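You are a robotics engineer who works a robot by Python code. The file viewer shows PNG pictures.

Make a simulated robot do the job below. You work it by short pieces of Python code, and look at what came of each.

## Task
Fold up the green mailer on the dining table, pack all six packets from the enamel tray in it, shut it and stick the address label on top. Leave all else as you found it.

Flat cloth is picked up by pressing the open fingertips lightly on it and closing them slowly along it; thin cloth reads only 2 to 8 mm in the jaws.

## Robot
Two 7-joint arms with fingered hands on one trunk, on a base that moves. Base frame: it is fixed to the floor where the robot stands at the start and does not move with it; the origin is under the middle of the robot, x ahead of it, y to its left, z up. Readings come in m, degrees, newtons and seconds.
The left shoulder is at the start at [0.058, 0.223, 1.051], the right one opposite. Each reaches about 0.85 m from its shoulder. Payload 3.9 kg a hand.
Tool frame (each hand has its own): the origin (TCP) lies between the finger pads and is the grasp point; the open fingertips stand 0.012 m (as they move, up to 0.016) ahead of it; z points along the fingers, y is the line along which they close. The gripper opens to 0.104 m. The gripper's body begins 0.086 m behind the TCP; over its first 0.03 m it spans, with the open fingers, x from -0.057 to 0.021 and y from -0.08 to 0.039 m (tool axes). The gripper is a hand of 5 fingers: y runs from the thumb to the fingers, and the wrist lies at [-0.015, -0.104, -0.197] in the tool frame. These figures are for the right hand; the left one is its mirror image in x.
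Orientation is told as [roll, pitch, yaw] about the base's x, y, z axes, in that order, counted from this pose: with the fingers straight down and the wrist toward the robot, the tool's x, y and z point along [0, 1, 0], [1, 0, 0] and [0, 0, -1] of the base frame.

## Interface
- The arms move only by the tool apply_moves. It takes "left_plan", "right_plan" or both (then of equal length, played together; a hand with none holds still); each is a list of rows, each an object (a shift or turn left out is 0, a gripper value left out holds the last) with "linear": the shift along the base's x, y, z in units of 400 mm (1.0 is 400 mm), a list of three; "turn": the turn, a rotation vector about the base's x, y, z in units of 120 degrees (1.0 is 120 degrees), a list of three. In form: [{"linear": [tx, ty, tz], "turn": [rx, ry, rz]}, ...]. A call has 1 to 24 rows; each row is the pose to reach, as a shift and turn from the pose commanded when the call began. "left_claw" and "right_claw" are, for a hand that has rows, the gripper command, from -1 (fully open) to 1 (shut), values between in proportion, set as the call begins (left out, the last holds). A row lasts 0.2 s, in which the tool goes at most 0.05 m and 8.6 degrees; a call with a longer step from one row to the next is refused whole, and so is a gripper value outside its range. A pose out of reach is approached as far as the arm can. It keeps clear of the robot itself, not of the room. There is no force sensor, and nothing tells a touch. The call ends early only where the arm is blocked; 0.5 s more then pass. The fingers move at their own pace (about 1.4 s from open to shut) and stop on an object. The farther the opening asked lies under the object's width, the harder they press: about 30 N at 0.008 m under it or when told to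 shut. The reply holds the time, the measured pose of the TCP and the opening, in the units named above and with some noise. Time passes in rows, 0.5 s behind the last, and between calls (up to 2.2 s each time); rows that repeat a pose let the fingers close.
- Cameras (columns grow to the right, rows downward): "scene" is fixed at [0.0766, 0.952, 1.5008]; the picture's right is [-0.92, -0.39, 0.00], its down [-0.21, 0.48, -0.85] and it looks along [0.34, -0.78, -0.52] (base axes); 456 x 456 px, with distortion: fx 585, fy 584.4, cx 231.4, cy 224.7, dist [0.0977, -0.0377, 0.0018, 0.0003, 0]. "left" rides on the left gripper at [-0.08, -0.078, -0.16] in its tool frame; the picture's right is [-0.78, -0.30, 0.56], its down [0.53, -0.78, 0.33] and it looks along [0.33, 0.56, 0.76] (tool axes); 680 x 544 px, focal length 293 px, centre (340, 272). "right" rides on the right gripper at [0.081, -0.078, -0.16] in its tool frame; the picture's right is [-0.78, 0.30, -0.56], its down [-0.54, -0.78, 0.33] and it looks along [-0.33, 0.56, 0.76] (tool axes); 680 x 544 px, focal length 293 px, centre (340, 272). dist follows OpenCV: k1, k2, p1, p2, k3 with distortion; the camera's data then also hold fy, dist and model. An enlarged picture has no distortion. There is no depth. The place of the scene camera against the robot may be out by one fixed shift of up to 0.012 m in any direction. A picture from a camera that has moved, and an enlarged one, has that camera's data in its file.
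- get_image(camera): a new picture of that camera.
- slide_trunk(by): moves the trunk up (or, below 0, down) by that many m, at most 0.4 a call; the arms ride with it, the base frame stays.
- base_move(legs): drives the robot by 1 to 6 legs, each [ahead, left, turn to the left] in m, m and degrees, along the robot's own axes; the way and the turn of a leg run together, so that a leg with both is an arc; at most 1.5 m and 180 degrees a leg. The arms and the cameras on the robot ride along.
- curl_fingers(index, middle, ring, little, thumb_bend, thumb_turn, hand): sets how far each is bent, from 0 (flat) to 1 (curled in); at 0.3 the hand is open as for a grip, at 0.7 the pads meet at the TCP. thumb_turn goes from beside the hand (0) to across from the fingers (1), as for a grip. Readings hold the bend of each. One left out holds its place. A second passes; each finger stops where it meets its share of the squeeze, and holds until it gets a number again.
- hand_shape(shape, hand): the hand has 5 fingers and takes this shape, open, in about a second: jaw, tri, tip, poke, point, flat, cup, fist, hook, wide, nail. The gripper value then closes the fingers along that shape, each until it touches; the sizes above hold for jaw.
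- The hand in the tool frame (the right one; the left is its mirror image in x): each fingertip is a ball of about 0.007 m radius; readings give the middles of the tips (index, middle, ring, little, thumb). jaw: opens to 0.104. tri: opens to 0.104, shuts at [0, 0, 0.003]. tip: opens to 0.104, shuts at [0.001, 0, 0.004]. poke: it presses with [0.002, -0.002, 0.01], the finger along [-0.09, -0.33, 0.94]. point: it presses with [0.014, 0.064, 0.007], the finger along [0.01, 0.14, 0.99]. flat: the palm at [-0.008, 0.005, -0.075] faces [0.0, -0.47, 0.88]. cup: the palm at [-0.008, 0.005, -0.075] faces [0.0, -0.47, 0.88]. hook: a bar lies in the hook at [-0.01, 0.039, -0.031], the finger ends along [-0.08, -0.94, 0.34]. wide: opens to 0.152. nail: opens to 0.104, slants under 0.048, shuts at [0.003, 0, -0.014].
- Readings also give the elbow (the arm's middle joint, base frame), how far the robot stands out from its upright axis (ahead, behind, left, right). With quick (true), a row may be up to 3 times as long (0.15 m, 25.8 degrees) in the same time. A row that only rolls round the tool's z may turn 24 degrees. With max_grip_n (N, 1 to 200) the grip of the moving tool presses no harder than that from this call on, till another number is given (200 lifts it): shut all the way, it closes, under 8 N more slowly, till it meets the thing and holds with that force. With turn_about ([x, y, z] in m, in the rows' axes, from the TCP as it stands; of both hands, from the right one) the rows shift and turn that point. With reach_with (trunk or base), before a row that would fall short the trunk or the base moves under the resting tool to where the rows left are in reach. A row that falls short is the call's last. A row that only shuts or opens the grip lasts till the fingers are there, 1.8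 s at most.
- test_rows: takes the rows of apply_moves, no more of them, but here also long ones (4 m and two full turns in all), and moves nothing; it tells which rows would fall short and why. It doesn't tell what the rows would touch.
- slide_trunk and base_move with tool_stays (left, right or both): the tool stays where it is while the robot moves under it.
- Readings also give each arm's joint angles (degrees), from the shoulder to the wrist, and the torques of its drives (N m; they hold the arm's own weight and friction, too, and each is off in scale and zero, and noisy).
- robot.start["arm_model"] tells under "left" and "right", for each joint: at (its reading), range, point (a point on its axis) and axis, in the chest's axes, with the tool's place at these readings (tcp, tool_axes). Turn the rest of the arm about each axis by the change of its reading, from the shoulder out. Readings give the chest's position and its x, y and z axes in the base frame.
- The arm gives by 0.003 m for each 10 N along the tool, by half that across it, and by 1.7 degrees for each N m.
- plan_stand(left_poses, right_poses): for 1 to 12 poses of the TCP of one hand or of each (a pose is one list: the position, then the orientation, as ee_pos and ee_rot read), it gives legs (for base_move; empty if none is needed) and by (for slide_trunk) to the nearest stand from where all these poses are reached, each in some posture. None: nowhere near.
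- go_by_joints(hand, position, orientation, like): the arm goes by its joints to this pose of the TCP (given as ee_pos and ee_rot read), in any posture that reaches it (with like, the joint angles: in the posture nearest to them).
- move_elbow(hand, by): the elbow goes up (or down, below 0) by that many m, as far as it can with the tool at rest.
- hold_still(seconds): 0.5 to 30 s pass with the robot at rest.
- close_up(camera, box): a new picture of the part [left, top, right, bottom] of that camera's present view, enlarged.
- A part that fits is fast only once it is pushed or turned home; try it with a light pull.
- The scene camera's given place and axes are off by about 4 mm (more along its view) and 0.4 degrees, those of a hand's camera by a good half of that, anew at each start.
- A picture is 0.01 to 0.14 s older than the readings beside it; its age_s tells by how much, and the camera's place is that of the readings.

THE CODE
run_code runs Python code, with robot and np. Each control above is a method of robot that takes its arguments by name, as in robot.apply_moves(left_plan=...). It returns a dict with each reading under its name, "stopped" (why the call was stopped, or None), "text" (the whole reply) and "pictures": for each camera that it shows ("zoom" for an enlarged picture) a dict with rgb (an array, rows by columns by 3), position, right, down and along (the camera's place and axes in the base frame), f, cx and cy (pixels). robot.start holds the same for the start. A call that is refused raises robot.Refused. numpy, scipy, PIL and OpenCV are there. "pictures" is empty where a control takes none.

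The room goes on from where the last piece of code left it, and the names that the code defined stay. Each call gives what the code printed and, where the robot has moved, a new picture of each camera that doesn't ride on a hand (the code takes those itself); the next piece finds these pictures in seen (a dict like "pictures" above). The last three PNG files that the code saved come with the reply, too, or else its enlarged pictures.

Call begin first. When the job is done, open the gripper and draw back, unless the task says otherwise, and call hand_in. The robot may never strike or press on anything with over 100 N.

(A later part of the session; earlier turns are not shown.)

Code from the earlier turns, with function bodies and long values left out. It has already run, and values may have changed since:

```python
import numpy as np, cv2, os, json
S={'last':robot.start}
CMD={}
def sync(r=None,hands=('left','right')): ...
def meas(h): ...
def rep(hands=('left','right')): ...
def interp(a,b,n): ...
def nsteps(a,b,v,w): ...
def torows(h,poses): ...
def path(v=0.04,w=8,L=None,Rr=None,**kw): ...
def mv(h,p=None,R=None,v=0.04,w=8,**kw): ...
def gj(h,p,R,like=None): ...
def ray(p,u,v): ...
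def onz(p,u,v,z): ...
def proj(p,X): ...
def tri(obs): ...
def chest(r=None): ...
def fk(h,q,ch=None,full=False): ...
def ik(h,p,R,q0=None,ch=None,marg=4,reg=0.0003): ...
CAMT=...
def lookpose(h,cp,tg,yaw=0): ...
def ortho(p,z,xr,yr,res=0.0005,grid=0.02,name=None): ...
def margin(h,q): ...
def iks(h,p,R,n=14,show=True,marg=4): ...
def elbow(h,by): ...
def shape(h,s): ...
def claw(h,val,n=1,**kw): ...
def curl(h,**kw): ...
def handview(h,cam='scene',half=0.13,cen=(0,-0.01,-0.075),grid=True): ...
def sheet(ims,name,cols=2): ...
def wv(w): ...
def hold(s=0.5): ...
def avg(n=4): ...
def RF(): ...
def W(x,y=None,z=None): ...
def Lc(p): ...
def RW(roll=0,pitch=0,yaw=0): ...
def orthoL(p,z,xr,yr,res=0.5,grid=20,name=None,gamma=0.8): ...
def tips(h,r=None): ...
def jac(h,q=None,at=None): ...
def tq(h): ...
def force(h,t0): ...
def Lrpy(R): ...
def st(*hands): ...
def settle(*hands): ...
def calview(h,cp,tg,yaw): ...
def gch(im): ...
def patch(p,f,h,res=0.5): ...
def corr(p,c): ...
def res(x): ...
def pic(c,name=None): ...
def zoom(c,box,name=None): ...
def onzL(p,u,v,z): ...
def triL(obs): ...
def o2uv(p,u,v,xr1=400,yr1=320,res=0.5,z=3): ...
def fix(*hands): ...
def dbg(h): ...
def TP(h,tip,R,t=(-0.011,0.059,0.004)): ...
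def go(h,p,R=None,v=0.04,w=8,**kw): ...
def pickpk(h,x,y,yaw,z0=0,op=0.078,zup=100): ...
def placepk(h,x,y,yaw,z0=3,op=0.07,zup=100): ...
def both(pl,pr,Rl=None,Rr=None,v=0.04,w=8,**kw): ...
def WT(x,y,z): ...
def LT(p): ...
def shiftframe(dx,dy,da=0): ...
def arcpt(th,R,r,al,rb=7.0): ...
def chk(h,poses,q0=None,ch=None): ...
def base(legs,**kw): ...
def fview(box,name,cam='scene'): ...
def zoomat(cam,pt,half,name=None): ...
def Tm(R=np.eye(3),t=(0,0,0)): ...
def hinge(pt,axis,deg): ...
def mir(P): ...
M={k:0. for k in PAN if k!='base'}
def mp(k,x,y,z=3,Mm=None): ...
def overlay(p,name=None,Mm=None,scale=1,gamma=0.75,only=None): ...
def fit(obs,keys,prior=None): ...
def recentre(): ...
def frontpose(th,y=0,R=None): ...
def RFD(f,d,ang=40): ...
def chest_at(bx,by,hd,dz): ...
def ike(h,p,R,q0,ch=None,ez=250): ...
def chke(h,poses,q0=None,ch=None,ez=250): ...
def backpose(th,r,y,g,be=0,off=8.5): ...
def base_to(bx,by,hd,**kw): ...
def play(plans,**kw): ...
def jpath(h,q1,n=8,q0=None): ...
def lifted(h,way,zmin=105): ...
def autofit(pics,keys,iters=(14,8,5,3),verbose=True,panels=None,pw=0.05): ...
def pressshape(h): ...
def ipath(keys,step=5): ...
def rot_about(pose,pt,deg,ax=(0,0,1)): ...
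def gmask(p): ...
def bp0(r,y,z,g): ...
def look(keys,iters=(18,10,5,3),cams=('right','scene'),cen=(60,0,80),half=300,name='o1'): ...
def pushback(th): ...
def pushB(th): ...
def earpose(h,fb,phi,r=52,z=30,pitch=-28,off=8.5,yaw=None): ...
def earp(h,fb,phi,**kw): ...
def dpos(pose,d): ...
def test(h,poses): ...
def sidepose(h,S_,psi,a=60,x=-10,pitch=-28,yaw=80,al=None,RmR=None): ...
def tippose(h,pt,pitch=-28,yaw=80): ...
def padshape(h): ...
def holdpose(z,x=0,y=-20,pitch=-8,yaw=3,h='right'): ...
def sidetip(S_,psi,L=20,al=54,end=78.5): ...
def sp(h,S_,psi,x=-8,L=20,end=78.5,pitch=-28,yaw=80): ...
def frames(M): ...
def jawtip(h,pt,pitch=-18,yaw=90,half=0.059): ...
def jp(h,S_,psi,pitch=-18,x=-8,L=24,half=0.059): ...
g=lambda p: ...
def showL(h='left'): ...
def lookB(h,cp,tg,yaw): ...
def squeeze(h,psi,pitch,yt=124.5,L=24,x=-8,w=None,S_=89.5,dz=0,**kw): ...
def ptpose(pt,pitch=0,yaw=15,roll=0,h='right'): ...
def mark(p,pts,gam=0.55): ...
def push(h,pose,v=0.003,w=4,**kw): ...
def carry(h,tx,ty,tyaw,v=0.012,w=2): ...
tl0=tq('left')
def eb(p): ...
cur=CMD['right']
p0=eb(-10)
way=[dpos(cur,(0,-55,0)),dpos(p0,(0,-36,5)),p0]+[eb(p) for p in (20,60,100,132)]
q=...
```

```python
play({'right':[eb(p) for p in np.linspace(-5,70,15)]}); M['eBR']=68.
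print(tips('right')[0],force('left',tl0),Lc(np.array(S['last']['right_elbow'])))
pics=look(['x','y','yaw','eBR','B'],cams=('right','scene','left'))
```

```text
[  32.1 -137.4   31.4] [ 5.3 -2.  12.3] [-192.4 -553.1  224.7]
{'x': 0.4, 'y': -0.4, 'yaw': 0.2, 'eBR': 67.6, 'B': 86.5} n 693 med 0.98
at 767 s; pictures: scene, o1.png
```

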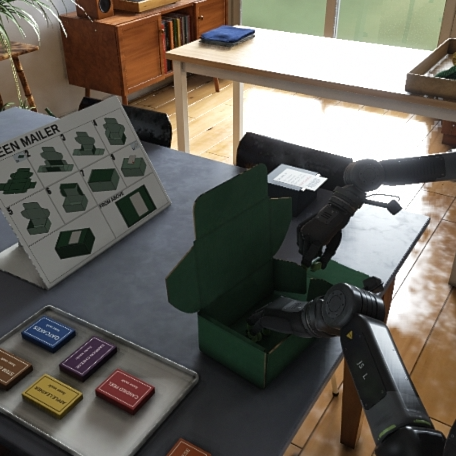

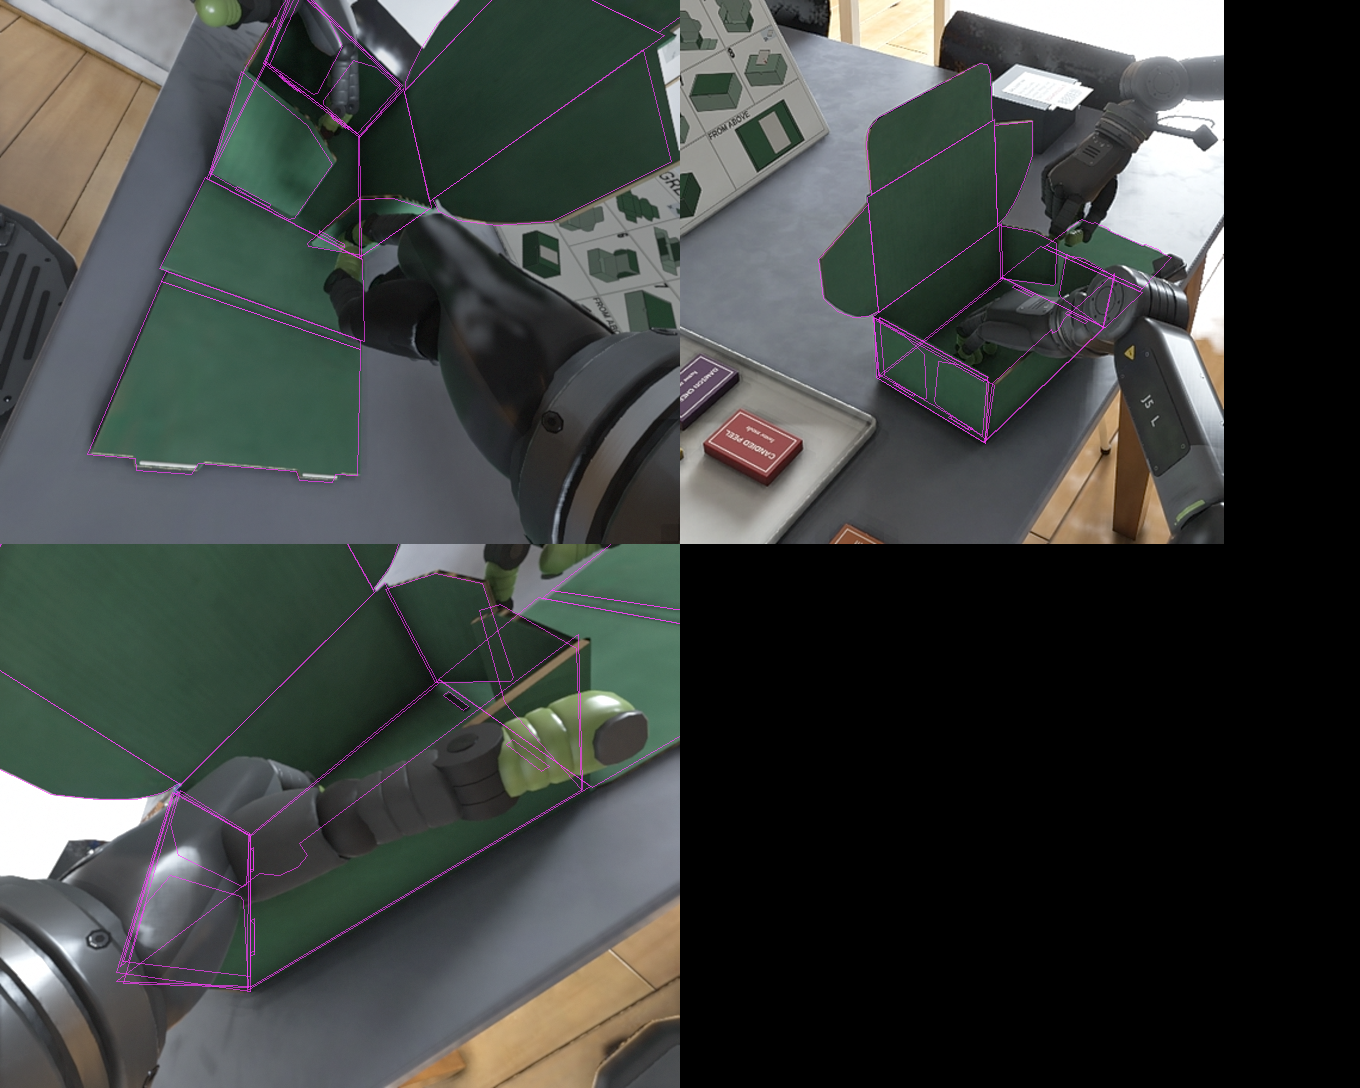

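```python
play({'right':[eb(p) for p in np.linspace(75,131,12)]}); M['eBR']=128.
print(tips('right')[0],force('left',tl0))
pics=look(['eBR','B'],cams=('right','left'),name='o2')
play({'right':[eb(p) for p in np.linspace(125,66,10)]}); 
path(Rr=[(W(-20,-290,90),RW(0,-10,70))],v=0.025); M['eBR']=85.; M['eFR']=85.
pics=look(['x','y','yaw','eFR','eBR','F','B'],cams=('right','scene','left'))
```

```text
[ 30.6 -84.1  30. ] [ 4.  -1.6 14.1]
{'eBR': 116.3, 'B': 86.0} n 254 med 0.73
{'x': -0.4, 'y': -0.3, 'yaw': -0.1, 'eFR': 83.1, 'eBR': 87.5, 'F': 91.0, 'B': 86.5} n 865 med 0.89
at 774 s; pictures: scene, o2.png, o1.png
```

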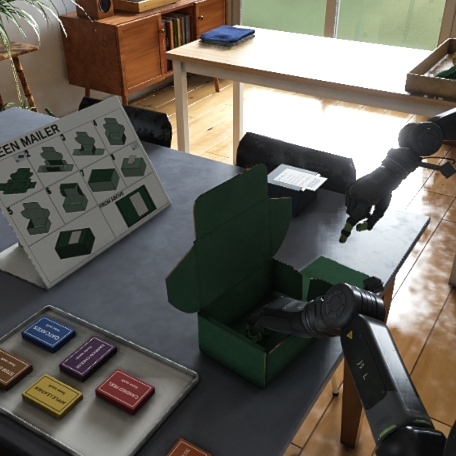

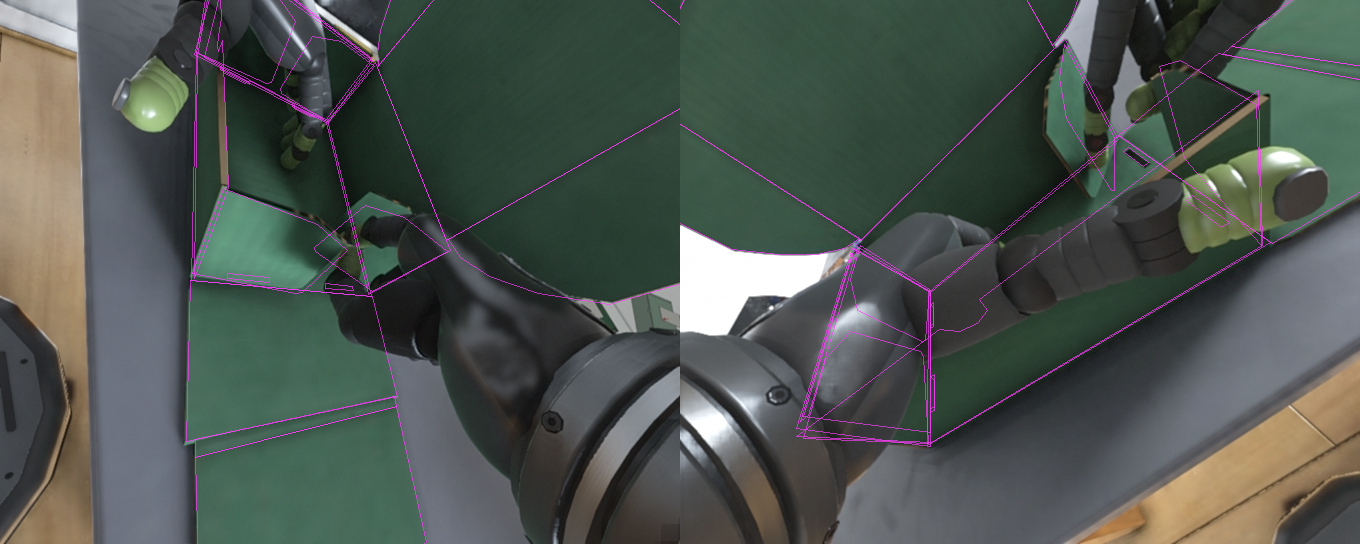

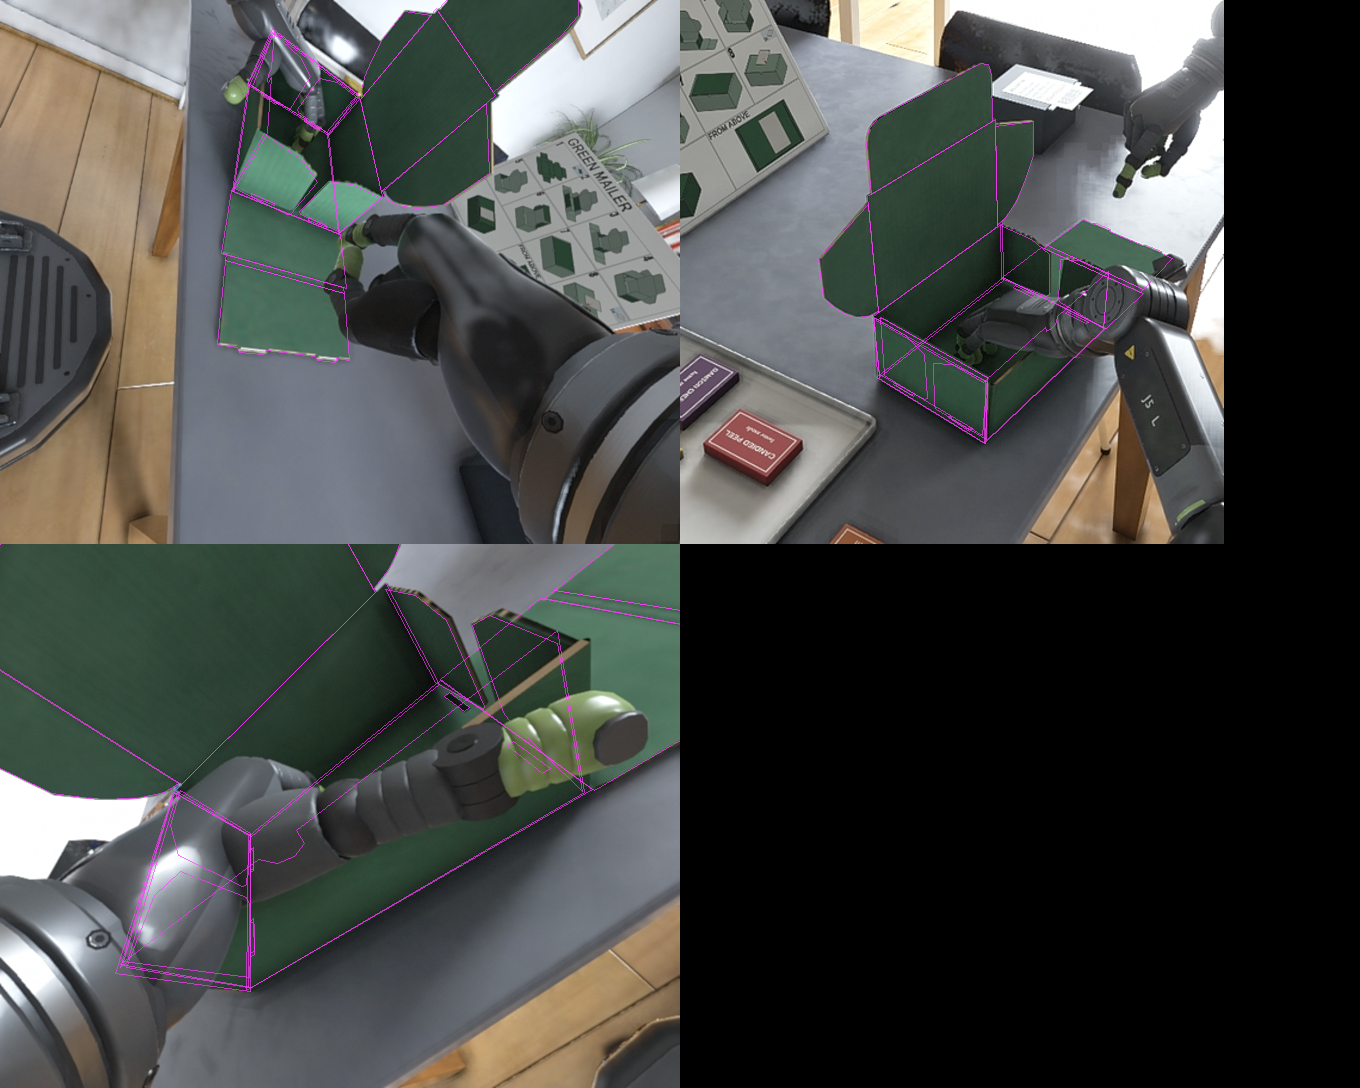

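```python
M['F']=84.
path(L=[holdpose(15,5,20,-10,h='left')],v=0.008); path(L=[holdpose(140,5,20,-10,h='left')],v=0.03)
shape('left','jaw')
base_to(-465,-70,6,tool_stays='both'); st()
path(L=[(W(-30,70,150),RW(0,0,-50)),(W(-10,109.5,135),RW(0,0,-90))],v=0.035,left_claw=wv(0.045)); fix('left')
print(LT(np.array(S['last']['left_elbow'])),LT(np.array(S['last']['right_elbow'])))
pics=look(['x','y','yaw','eFR','eBR','B'],cams=('right','left')); 
chke('right',[sp('right',*a,L=23) for a in ((11,3),(34,13),(60,20),(90,30),(90,100))])
```

```text
base [-0.1207, 0.2391, -10.5] None chest [-484.1  -73.4  433. ]
L tcp [-34.3  19.9 139.1] rpy [  0.  -10.1  -3. ] err [0. 0. 0.] w 0.0986 bend [0.3, 0.3, 0.3, 0.32, 0.34, 0.97] q [ 28  17 -46 123   2 -92  42]
R tcp [ -15.9 -287.7   90.2] rpy [ 0.3 -9.8 69.8] err [0. 0. 0.] w 0.0 bend [0.28, 1.0, 1.0, 1.0, 0.98, 0.87] q [ 20  60 -28 102  95 -56 -50]
[-269.9  505.   251.6] [-459.5 -367.4  277.4]
{'x': 0.3, 'y': 2.6, 'yaw': -0.0, 'eFR': 8.4, 'eBR': 85.2, 'B': 85.9} n 691 med 1.02
   [  -4.2 -327.7  -18.4] [  28.   53.  -46.   62.  138.  -65. -109.] 26 0.0 elbow [-288. -527.  250.] wrist [ -22. -512.  107.]
   [  -4.2 -291.8   53.7] [ 21.  54. -31.  80. 125. -62. -90.] 39 0.0 elbow [-310. -537.  250.] wrist [ -22. -476.  179.]
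   [  -4.2 -232.7  100.7] [ 23.  53. -31.  92. 118. -57. -76.] 46 0.0 elbow [-301. -533.  250.] wrist [ -22. -417.  226.]
   [  -4.2 -149.1  111. ] [ 33.  50. -44.  97. 111. -46. -64.] 47 0.0 elbow [-266. -513.  250.] wrist [ -22. -334.  236.]
   [  -4.2 -109.8   55.1] [ 40.  46. -61.  91. 118. -35. -73.] 46 0.0 elbow [-240. -493.  250.] wrist [ -22. -294.  180.]
at 785 s; pictures: scene, o1.png
```

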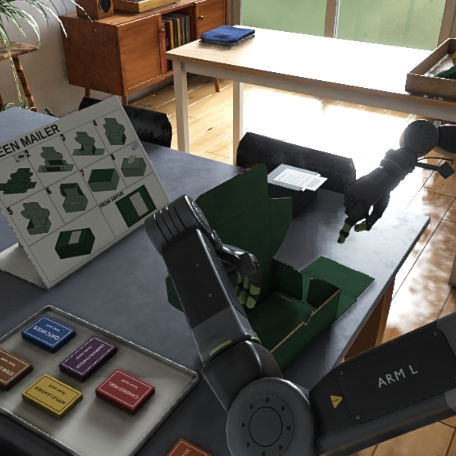

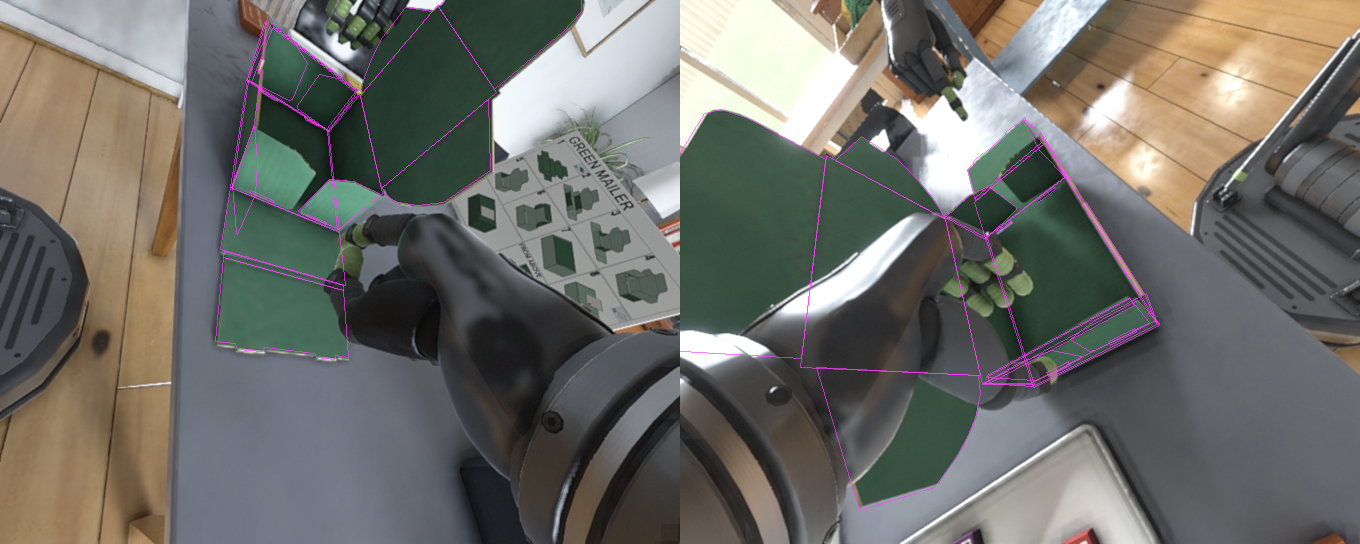

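```python
M.update(eFR=83.,eBR=86.); recentre()
path(L=[(W(-12,107.5,120),RW(0,0,-94))],Rr=[dpos(sp('right',11,3,L=23),(0,-45,40))],v=0.03); fix('left','right')
go('left',(-12,107.5,52),v=0.015); fix('left'); showL()
claw('left',1,n=3,max_grip_n=14); hold(0.5); showL()
PL0=CMD['left']
play({'left':[rot_about(PL0,(0,113,0),-a,(1,0,0)) for a in np.linspace(1,8,8)]}); M['roll']=-8.; M['z']=113*np.sin(np.radians(8))
pics=look(['x','y','z','yaw','roll','pitch'],cams=('right','scene','left'))
```

```text
frame in table coords [-60.1 138.7   0. ] -8.673883028137492
w 0.0444 tcp [-12.4 109.1  52.5] index [-20.5  79.3  47.7] mid [-3.7 78.7 47.5] ring [13.7 77.3 52.7] thumb [ -9.8 139.1  49.4]
w 0.0037 tcp [-12.5 109.1  52.7] index [-19.1 100.9  48.3] mid [-3.2 99.  49.7] ring [ 14.  100.1  51. ] thumb [-11.9 118.8  49.3]
{'x': 8.0, 'y': 8.3, 'z': 0.1, 'yaw': 4.4, 'roll': -0.0, 'pitch': -0.4} n 942 med 0.85
at 794 s; pictures: scene, o1.png
```

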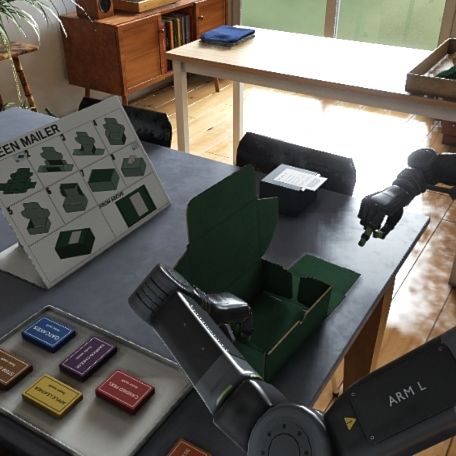

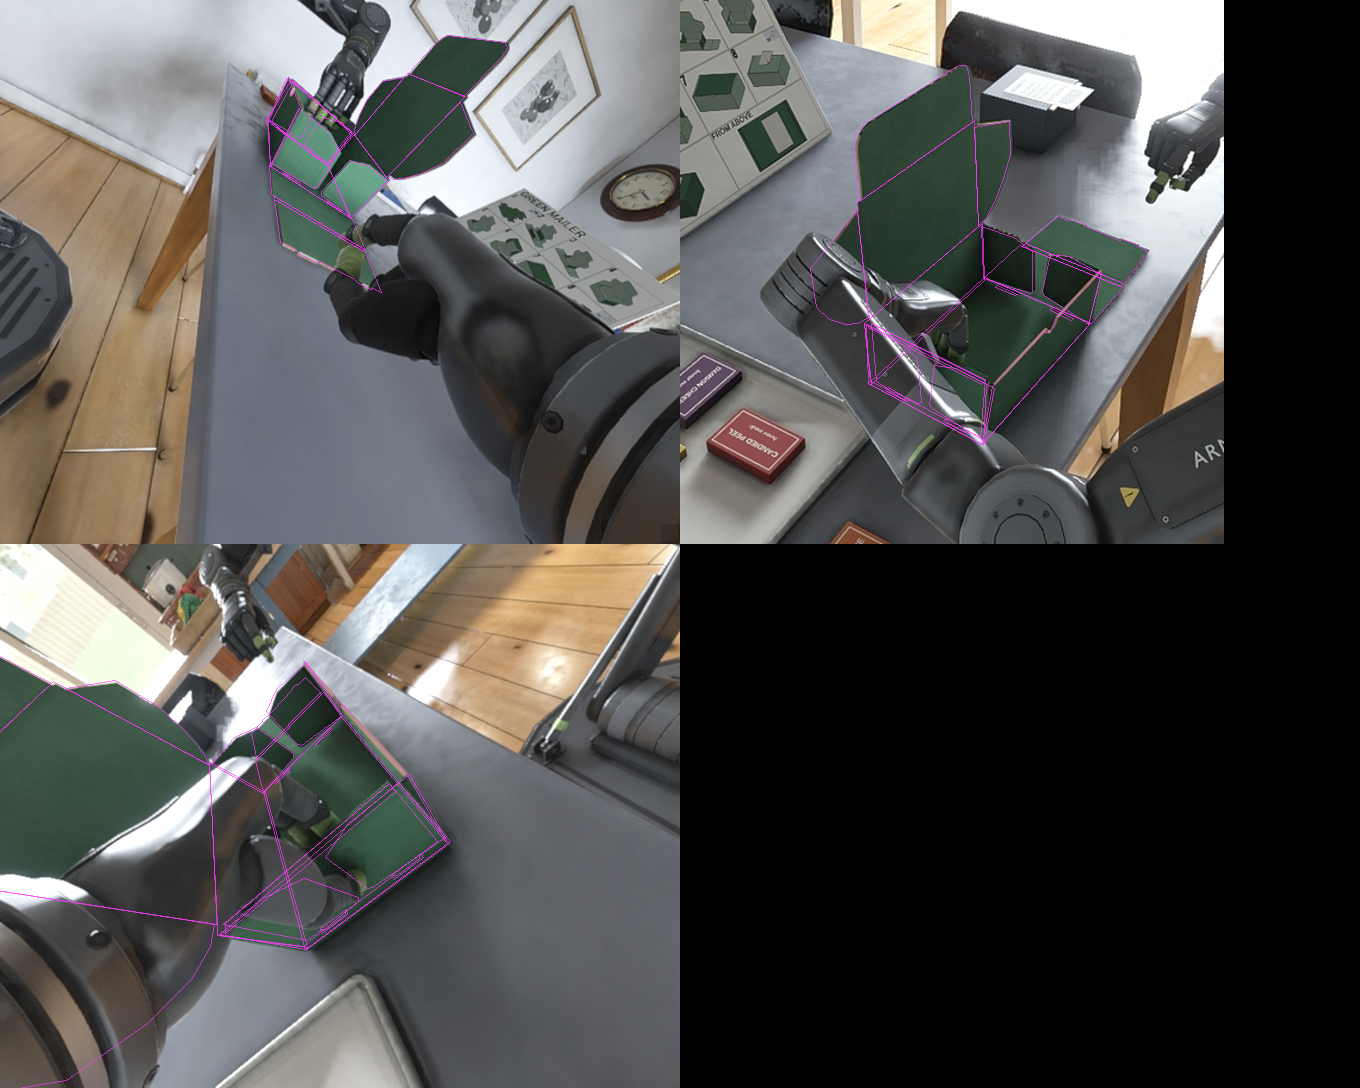

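```python
M.update(z=0.,roll=0.,pitch=0.); recentre(); tl0=tq('left'); showL()
PL1=CMD['left']
for dz in (3,6):
    path(L=[dpos(PL1,(0,0,-dz))],v=0.003); print(force('left',tl0)); showL()
PL2=CMD['left']
play({'left':[dpos(PL2,(0,y,0)) for y in np.linspace(1.5,9,6)]}); print(force('left',tl0)); showL()
M['roll']=-4.; M['z']=113*np.sin(np.radians(4))
pics=look(['x','y','z','yaw','roll','pitch'],cams=('right','scene','left'))
```

```text
frame in table coords [-50.9 145.7   0. ] -4.266175715683163
w 0.0037 tcp [-11.6 107.2  51.5] index [-19.1  97.2  49. ] mid [-2.8 96.6 48.1] ring [13.5 97.3 51.7] thumb [-10.4 116.2  46.8]
[ 1.  -0.5  3. ]
w 0.0036 tcp [-11.7 107.1  51.3] index [-19.2  97.2  48.8] mid [-2.9 96.6 47.9] ring [13.4 97.3 51.6] thumb [-10.5 116.2  46.6]
[-0.9  1.5  8.6]
w 0.0037 tcp [-10.5 108.5  52.5] index [-18.   98.6  50. ] mid [-1.7 98.  49.1] ring [14.7 98.7 52.8] thumb [ -9.3 117.6  47.8]
[-1.1 -2.8  8.8]
w 0.0042 tcp [-11.1 115.7  52. ] index [-18.6 105.7  49.6] mid [ -1.2 104.9  50.8] ring [ 13.9 106.4  54.1] thumb [ -9.9 124.7  47.2]
{'x': 0.5, 'y': 0.5, 'z': 16.0, 'yaw': -0.0, 'roll': -8.4, 'pitch': -0.6} n 907 med 0.96
at 797 s; pictures: scene, o1.png
```

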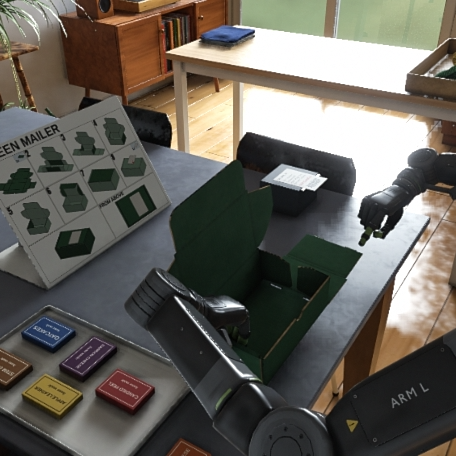

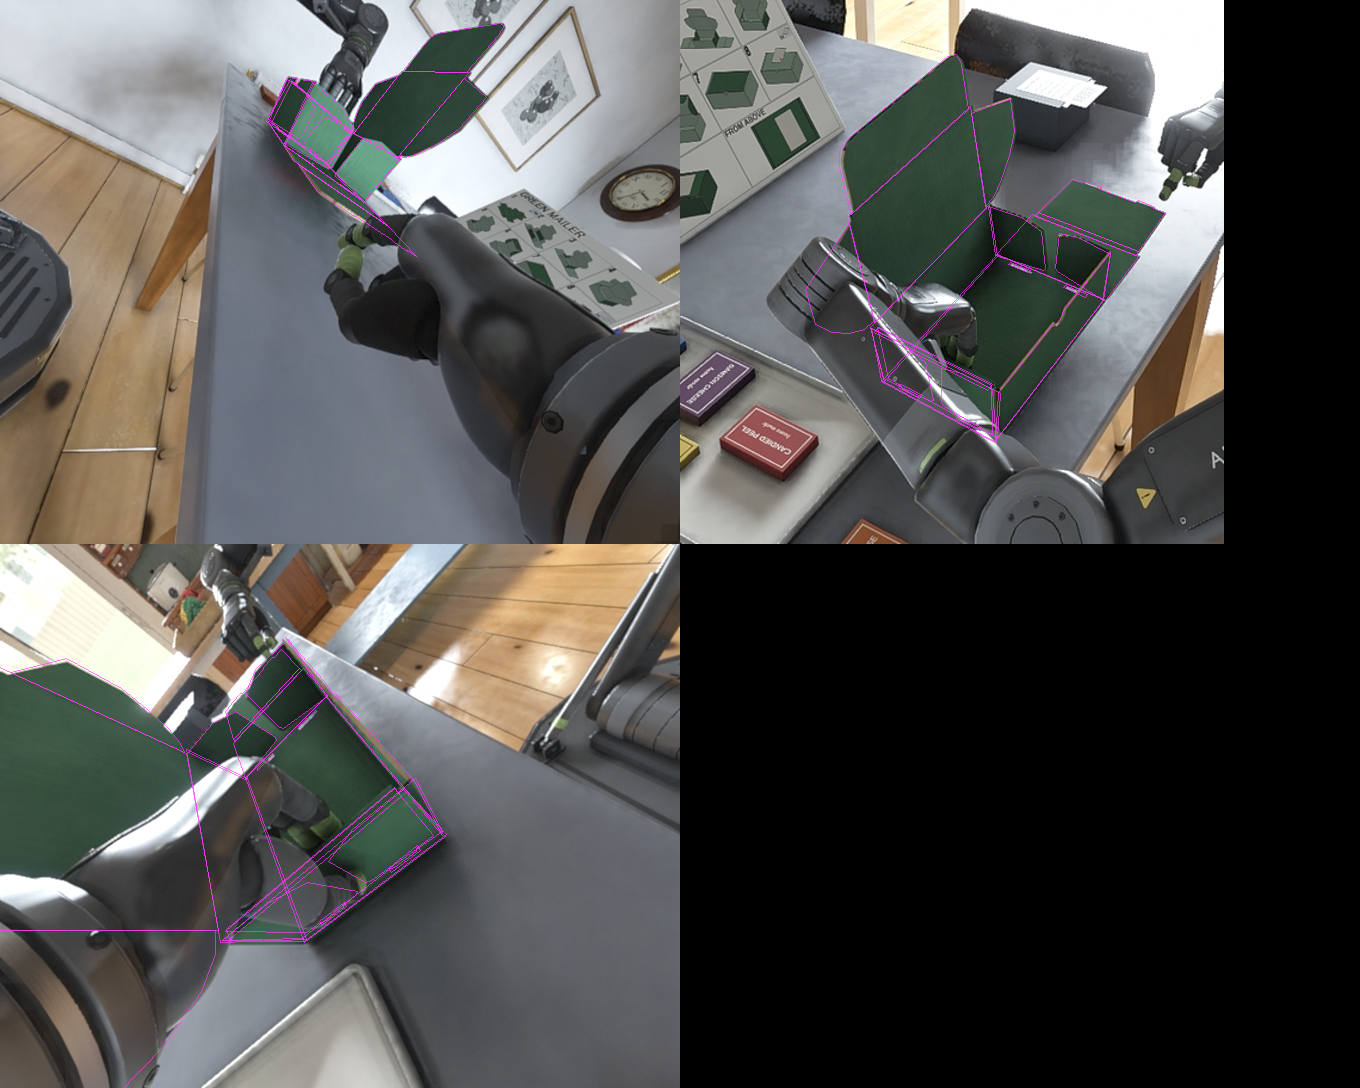

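```python
pA=sp('right',11,3,L=23)
path(Rr=[dpos(pA,(0,-35,12))],v=0.015); fix('right'); path(Rr=[dpos(pA,(0,0,2))],v=0.008); print(tips('right'))
play({'left':[dpos(PL2,(0,y,0)) for y in np.linspace(8,6,3)]}); M['roll']=-5.5; M['z']=113*np.sin(np.radians(5.5))
pics=look(['x','y','z','yaw','roll','pitch'],cams=('right','scene','left'))
```

```text
[[  -4.1 -270.    12.6]
 [   1.8 -360.7   30.8]
 [  15.1 -369.3   34.5]
 [  27.6 -372.5   37.4]
 [ -17.  -308.9   22.7]]
{'x': 1.0, 'y': 0.6, 'z': 12.4, 'yaw': 0.2, 'roll': -7.2, 'pitch': -0.6} n 906 med 0.83
at 802 s; pictures: scene, o1.png
```

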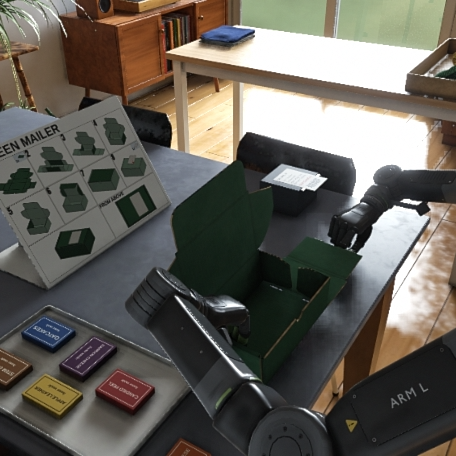

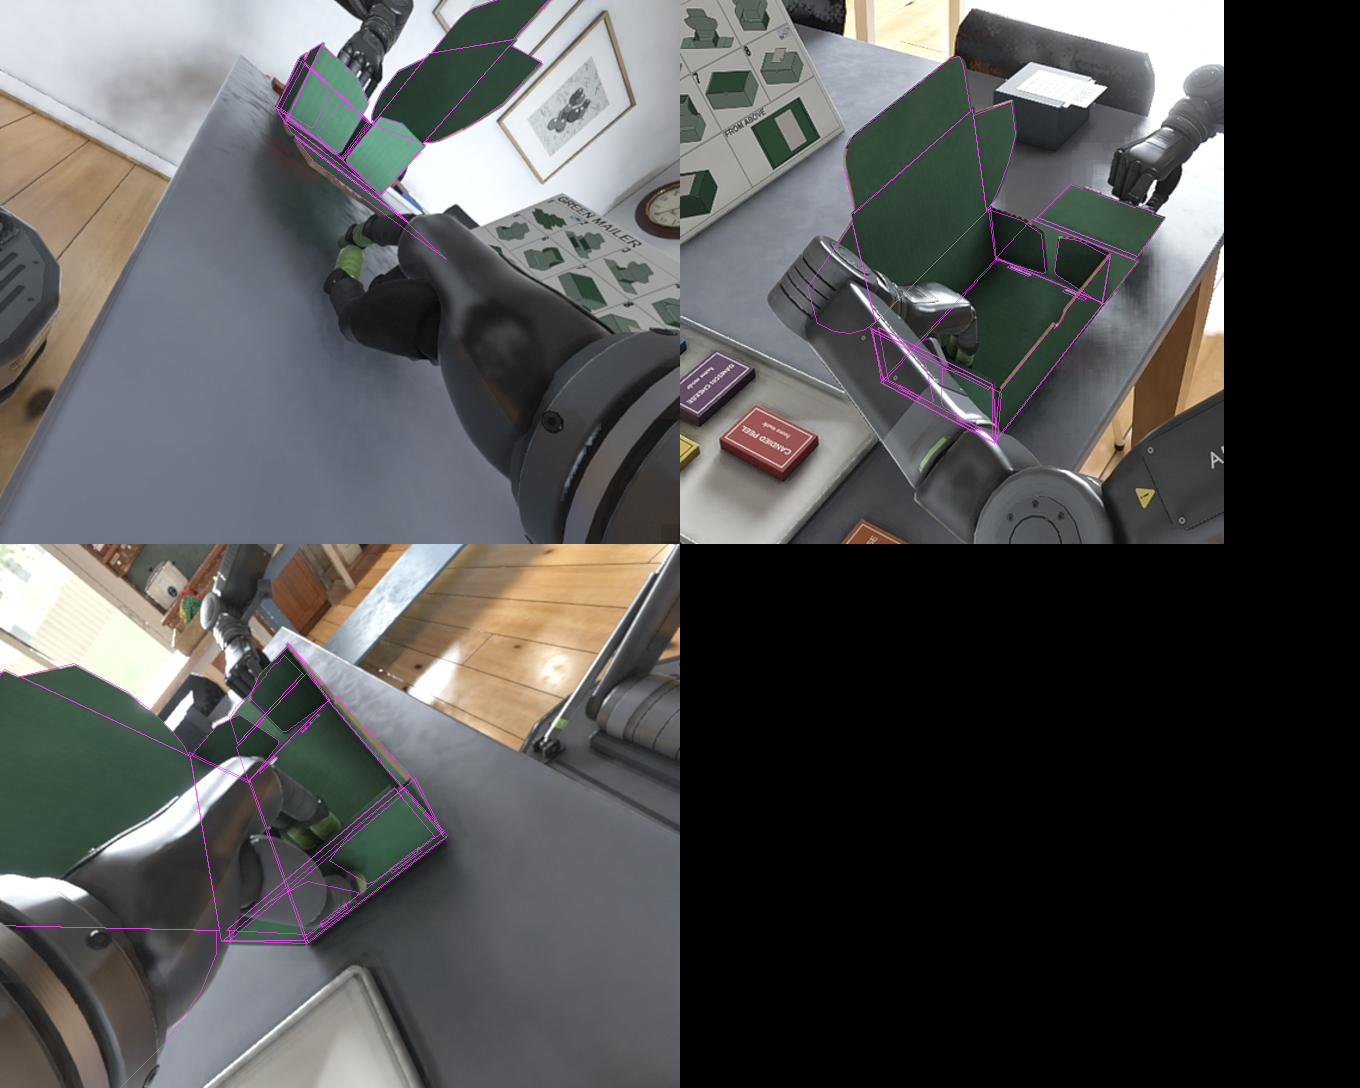

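```python
play({'left':[dpos(PL2,(0,y,z)) for y,z in ((5,0),(4.5,2),(4.5,5))]})
claw('left',wv(0.05),n=4,max_grip_n=200)
path(L=[dpos(CMD['left'],(-3,8,95))],v=0.02)
pics=look(['x','y','z','yaw','roll','pitch'],cams=('right','scene','left'))
```

```text
{'x': 2.3, 'y': 4.9, 'z': 5.0, 'yaw': 0.0, 'roll': -3.5, 'pitch': -0.7} n 800 med 1.04
at 807 s; pictures: scene, o1.png
```

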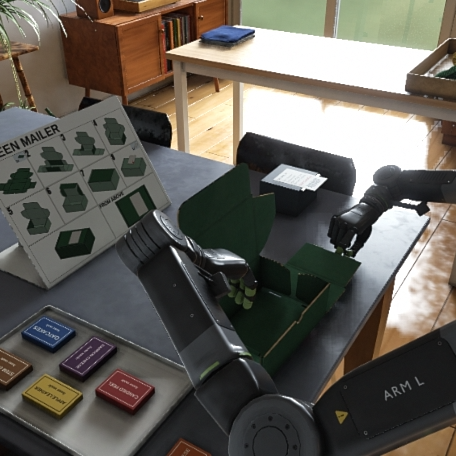

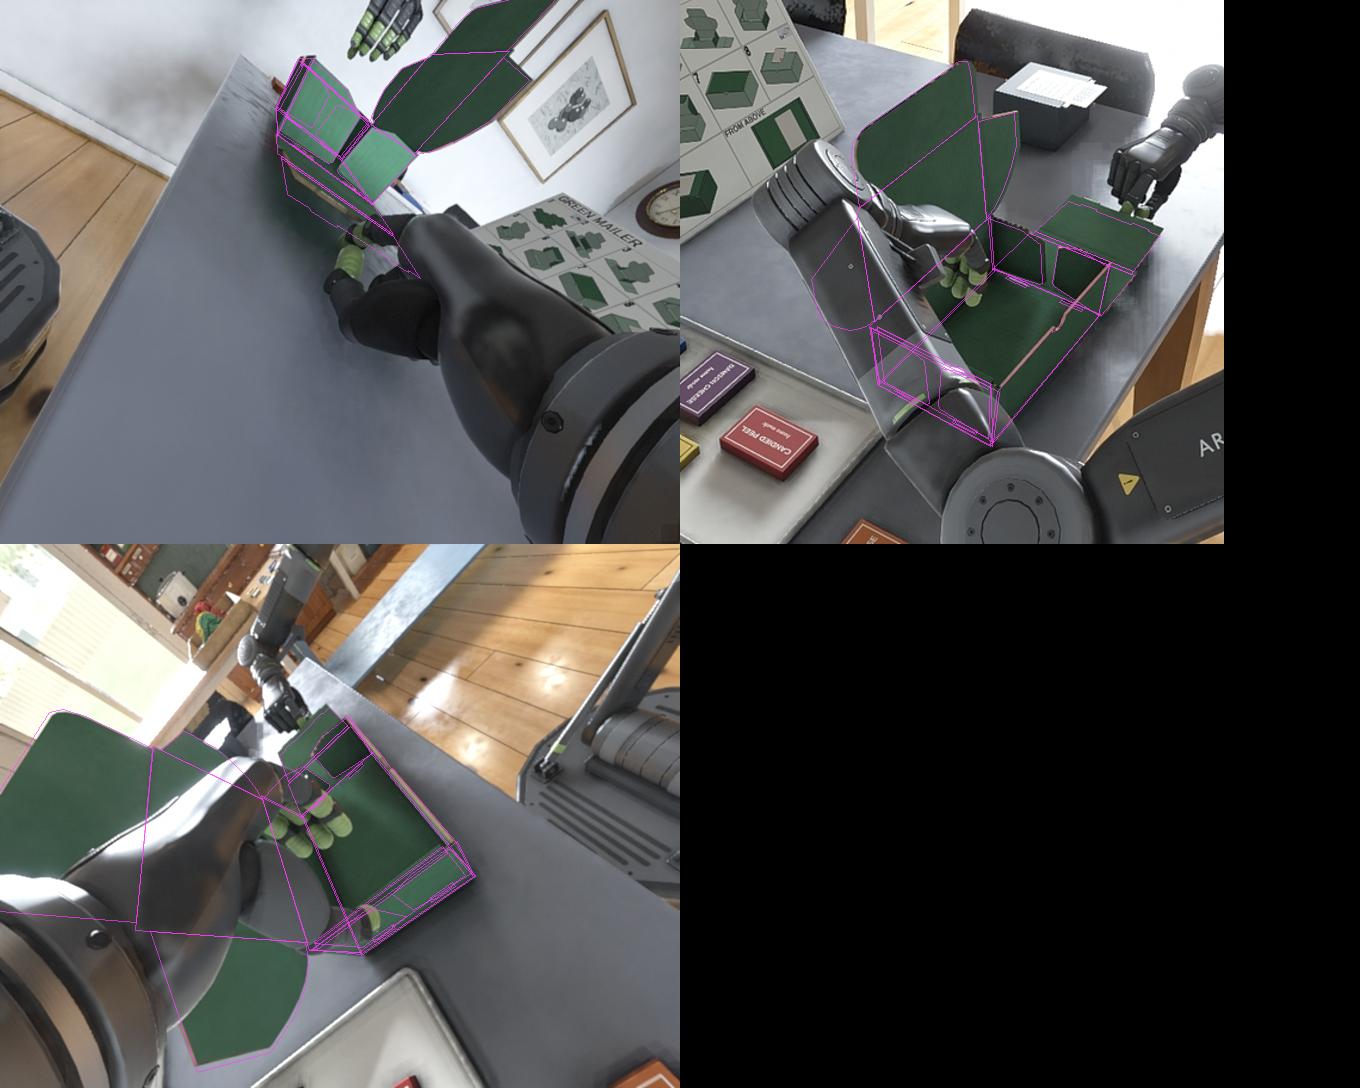

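```python
shiftframe(2,4.5,0); M.update(x=0.,y=0.,yaw=0.)
path(L=[(W(-40,60,150),RW(0,-8,-30))],v=0.035); padshape('left')
path(L=[holdpose(120,8,15,-10,h='left')],v=0.03); path(L=[holdpose(28,8,15,-10,h='left')],v=0.02); fix('left'); tl0=tq('left')
path(Rr=[dpos(sp('right',11,3,L=23),(-2,0,2))],v=0.002); print(tips('right')[0])
for z in (14,8,3,1):
    path(L=[holdpose(z,8,15,-10,h='left')],v=0.004); print(z,tips('left')[:3,2],force('left',tl0))
M.update(z=0.,roll=0.,pitch=0.,SR=10.,psiR=3.)
pics=look(['x','y','yaw','SR','psiR'],cams=('right','scene','left'))
```

```text
frame in table coords [-48.6 150.    0. ] -4.266175715683163
[[-0.0065, 0.0429, 0.0056], [0.0107, 0.0379, 0.0038], [0.0268, 0.0407, -0.0004], [0.0476, 0.0426, -0.0116], [-0.1067, -0.0475, -0.0897]]
[  -6.1 -270.6   13.2]
14 [13.4 13.6 17.5] [-1.3  0.6  1.6]
8 [10.7 10.8 14.5] [-0.9 -0.8  6.6]
3 [10.4  9.5 14.2] [-1.5  0.1 12.9]
1 [11.  12.5 15. ] [ 2.8 -3.4 11.6]
{'x': -1.5, 'y': 13.2, 'yaw': -1.0, 'SR': 5.4, 'psiR': 4.5} n 984 med 1.0
at 826 s; pictures: scene, o1.png
```

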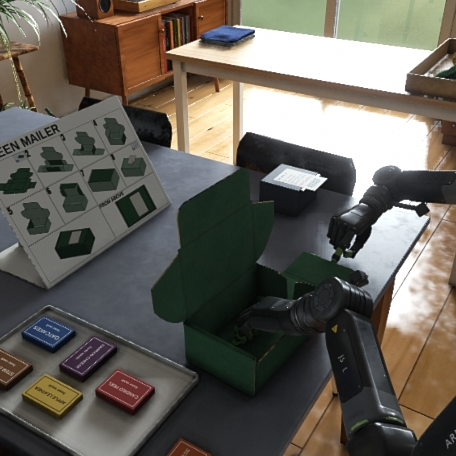

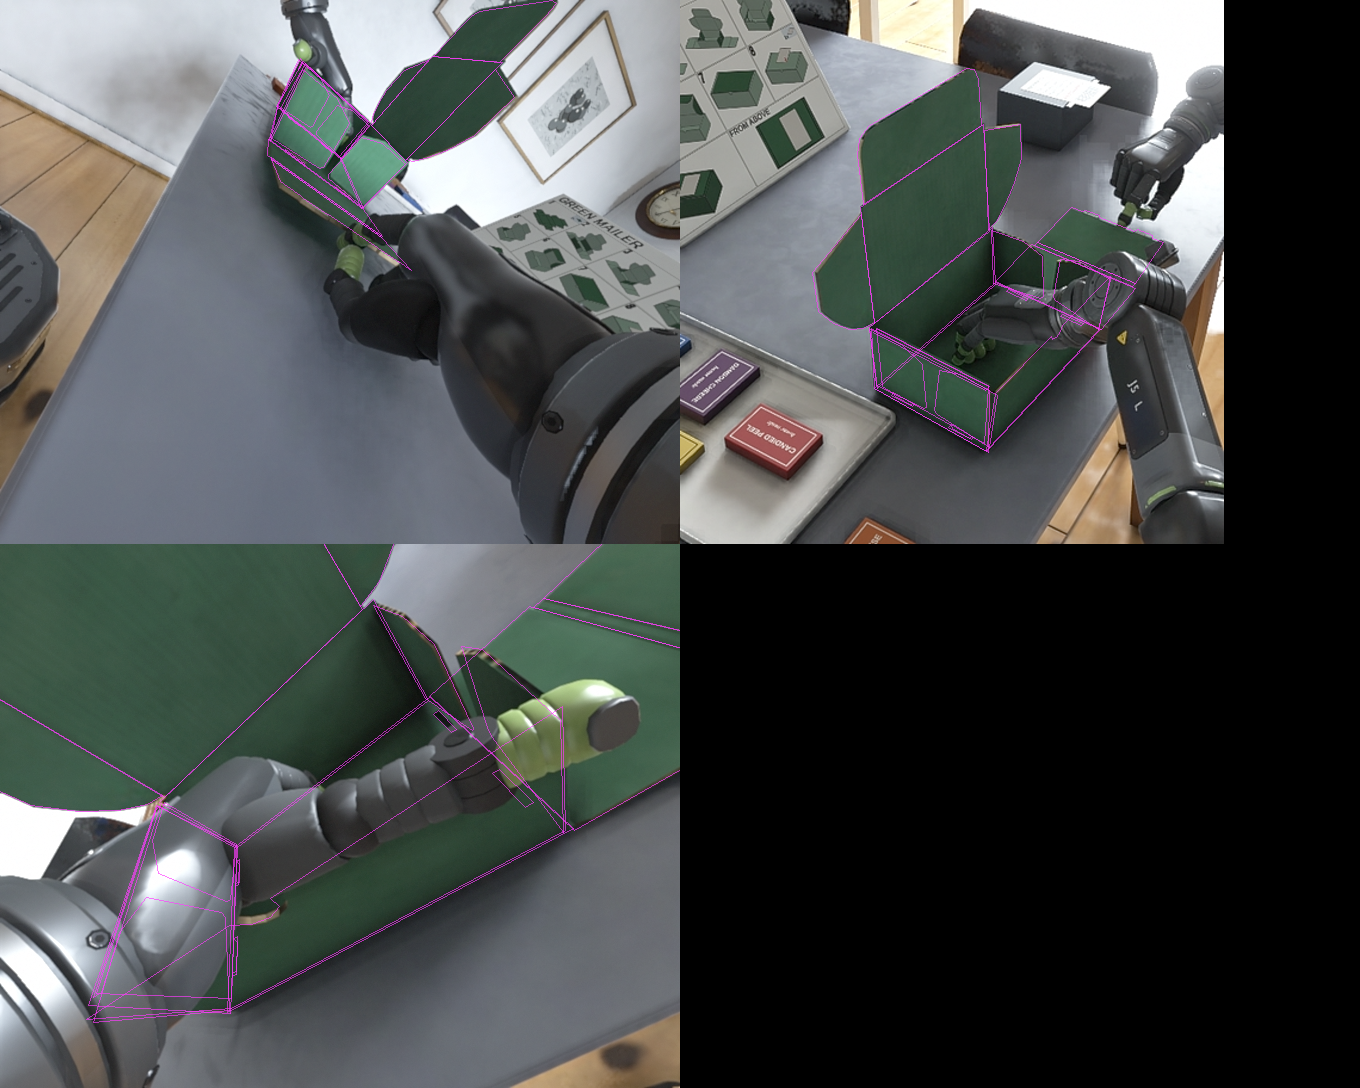

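```python
recentre()
path(Rr=[dpos(sp('right',11,3,L=23),(0,0,1))],v=0.003); print(tips('right')[0],force('left',tl0))
M.update(SR=10.,psiR=5.)
pics=look(['x','y','yaw','SR','psiR'],cams=('right','scene','left'))
```

```text
frame in table coords [-49.1 163.3   0. ] -5.299089766309741
[  -3.9 -275.2   11.1] [ 0.6 -2.6 12.3]
{'x': 1.0, 'y': 1.2, 'yaw': -0.2, 'SR': 3.1, 'psiR': 14.1} n 998 med 1.06
at 828 s; pictures: scene, o1.png
```

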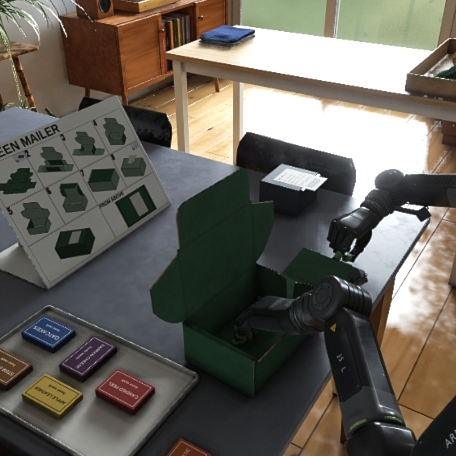

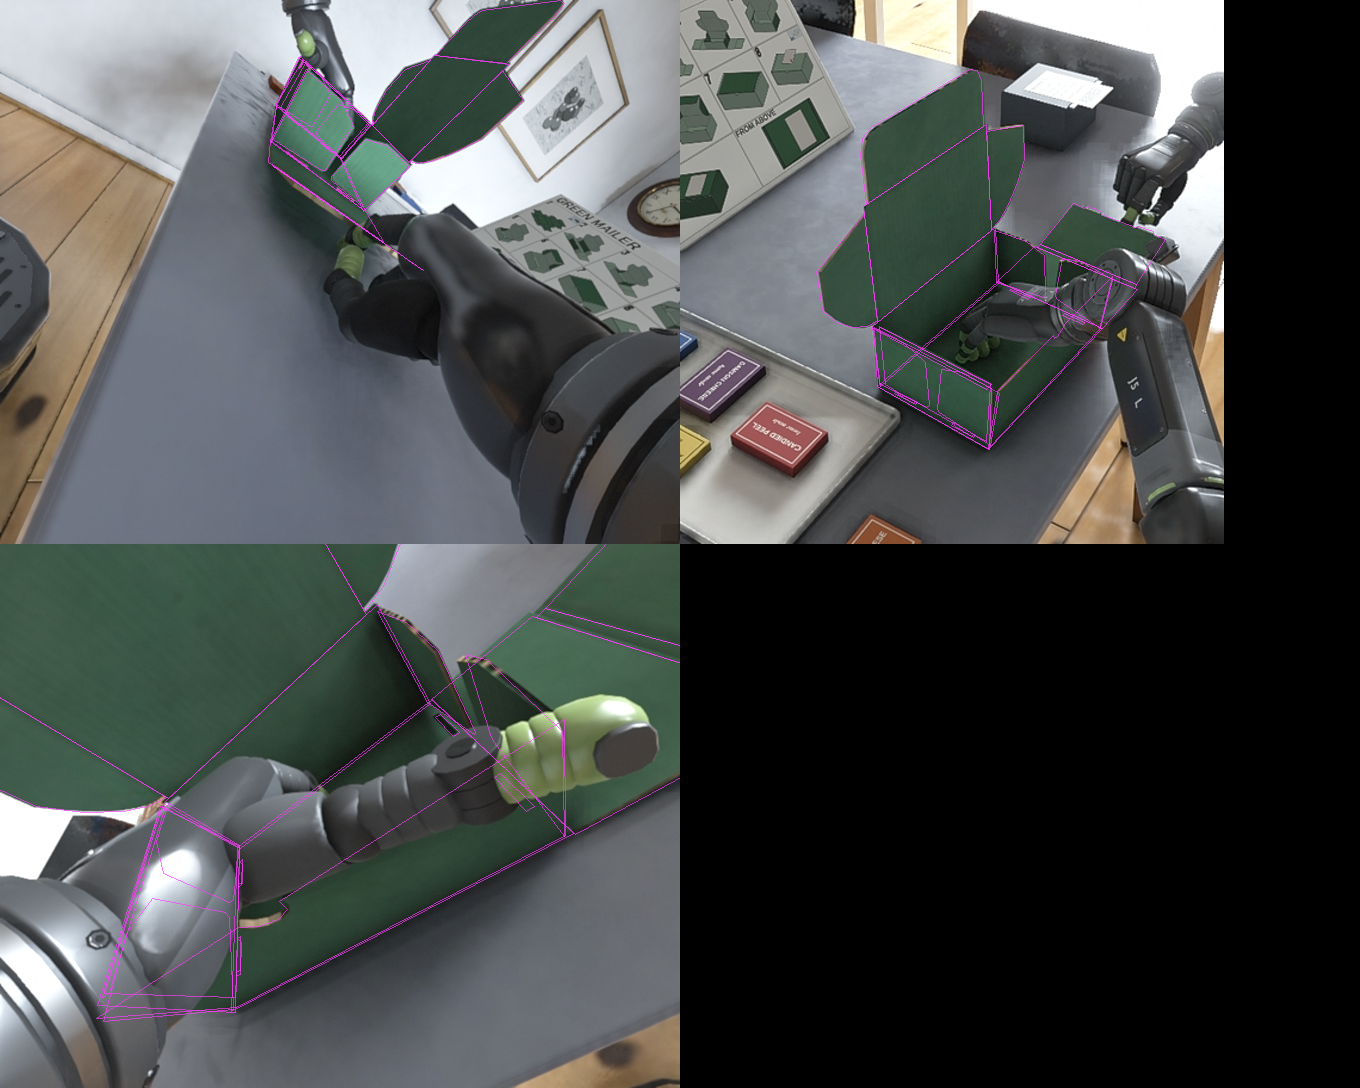

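```python
def spath(h,keys,n,**kw):
    t=np.linspace(0,len(keys)-1,n+1)[1:]; K=np.array(keys,float)
    return [sp(h,np.interp(u,range(len(K)),K[:,0]),np.interp(u,range(len(K)),K[:,1]),**kw) for u in t]
play({'right':spath('right',[(11,3),(34,13)],14,L=23)}); print(tips('right')[0],Lc(sp('right',34,13,L=23)[0]),Lc(meas('right')[0]),force('left',tl0))
M.update(SR=30.,psiR=16.)
pics=look(['x','y','yaw','SR','psiR'],cams=('right','scene','left'))
```

```text
[  -4.  -235.4   83.3] [  -4.2 -291.8   53.7] [  -0.5 -291.8   55. ] [ 1.8 -4.7 11.9]
{'x': 1.1, 'y': 3.6, 'yaw': -0.1, 'SR': 27.7, 'psiR': 23.1} n 994 med 0.96
at 832 s; pictures: scene, o1.png
```

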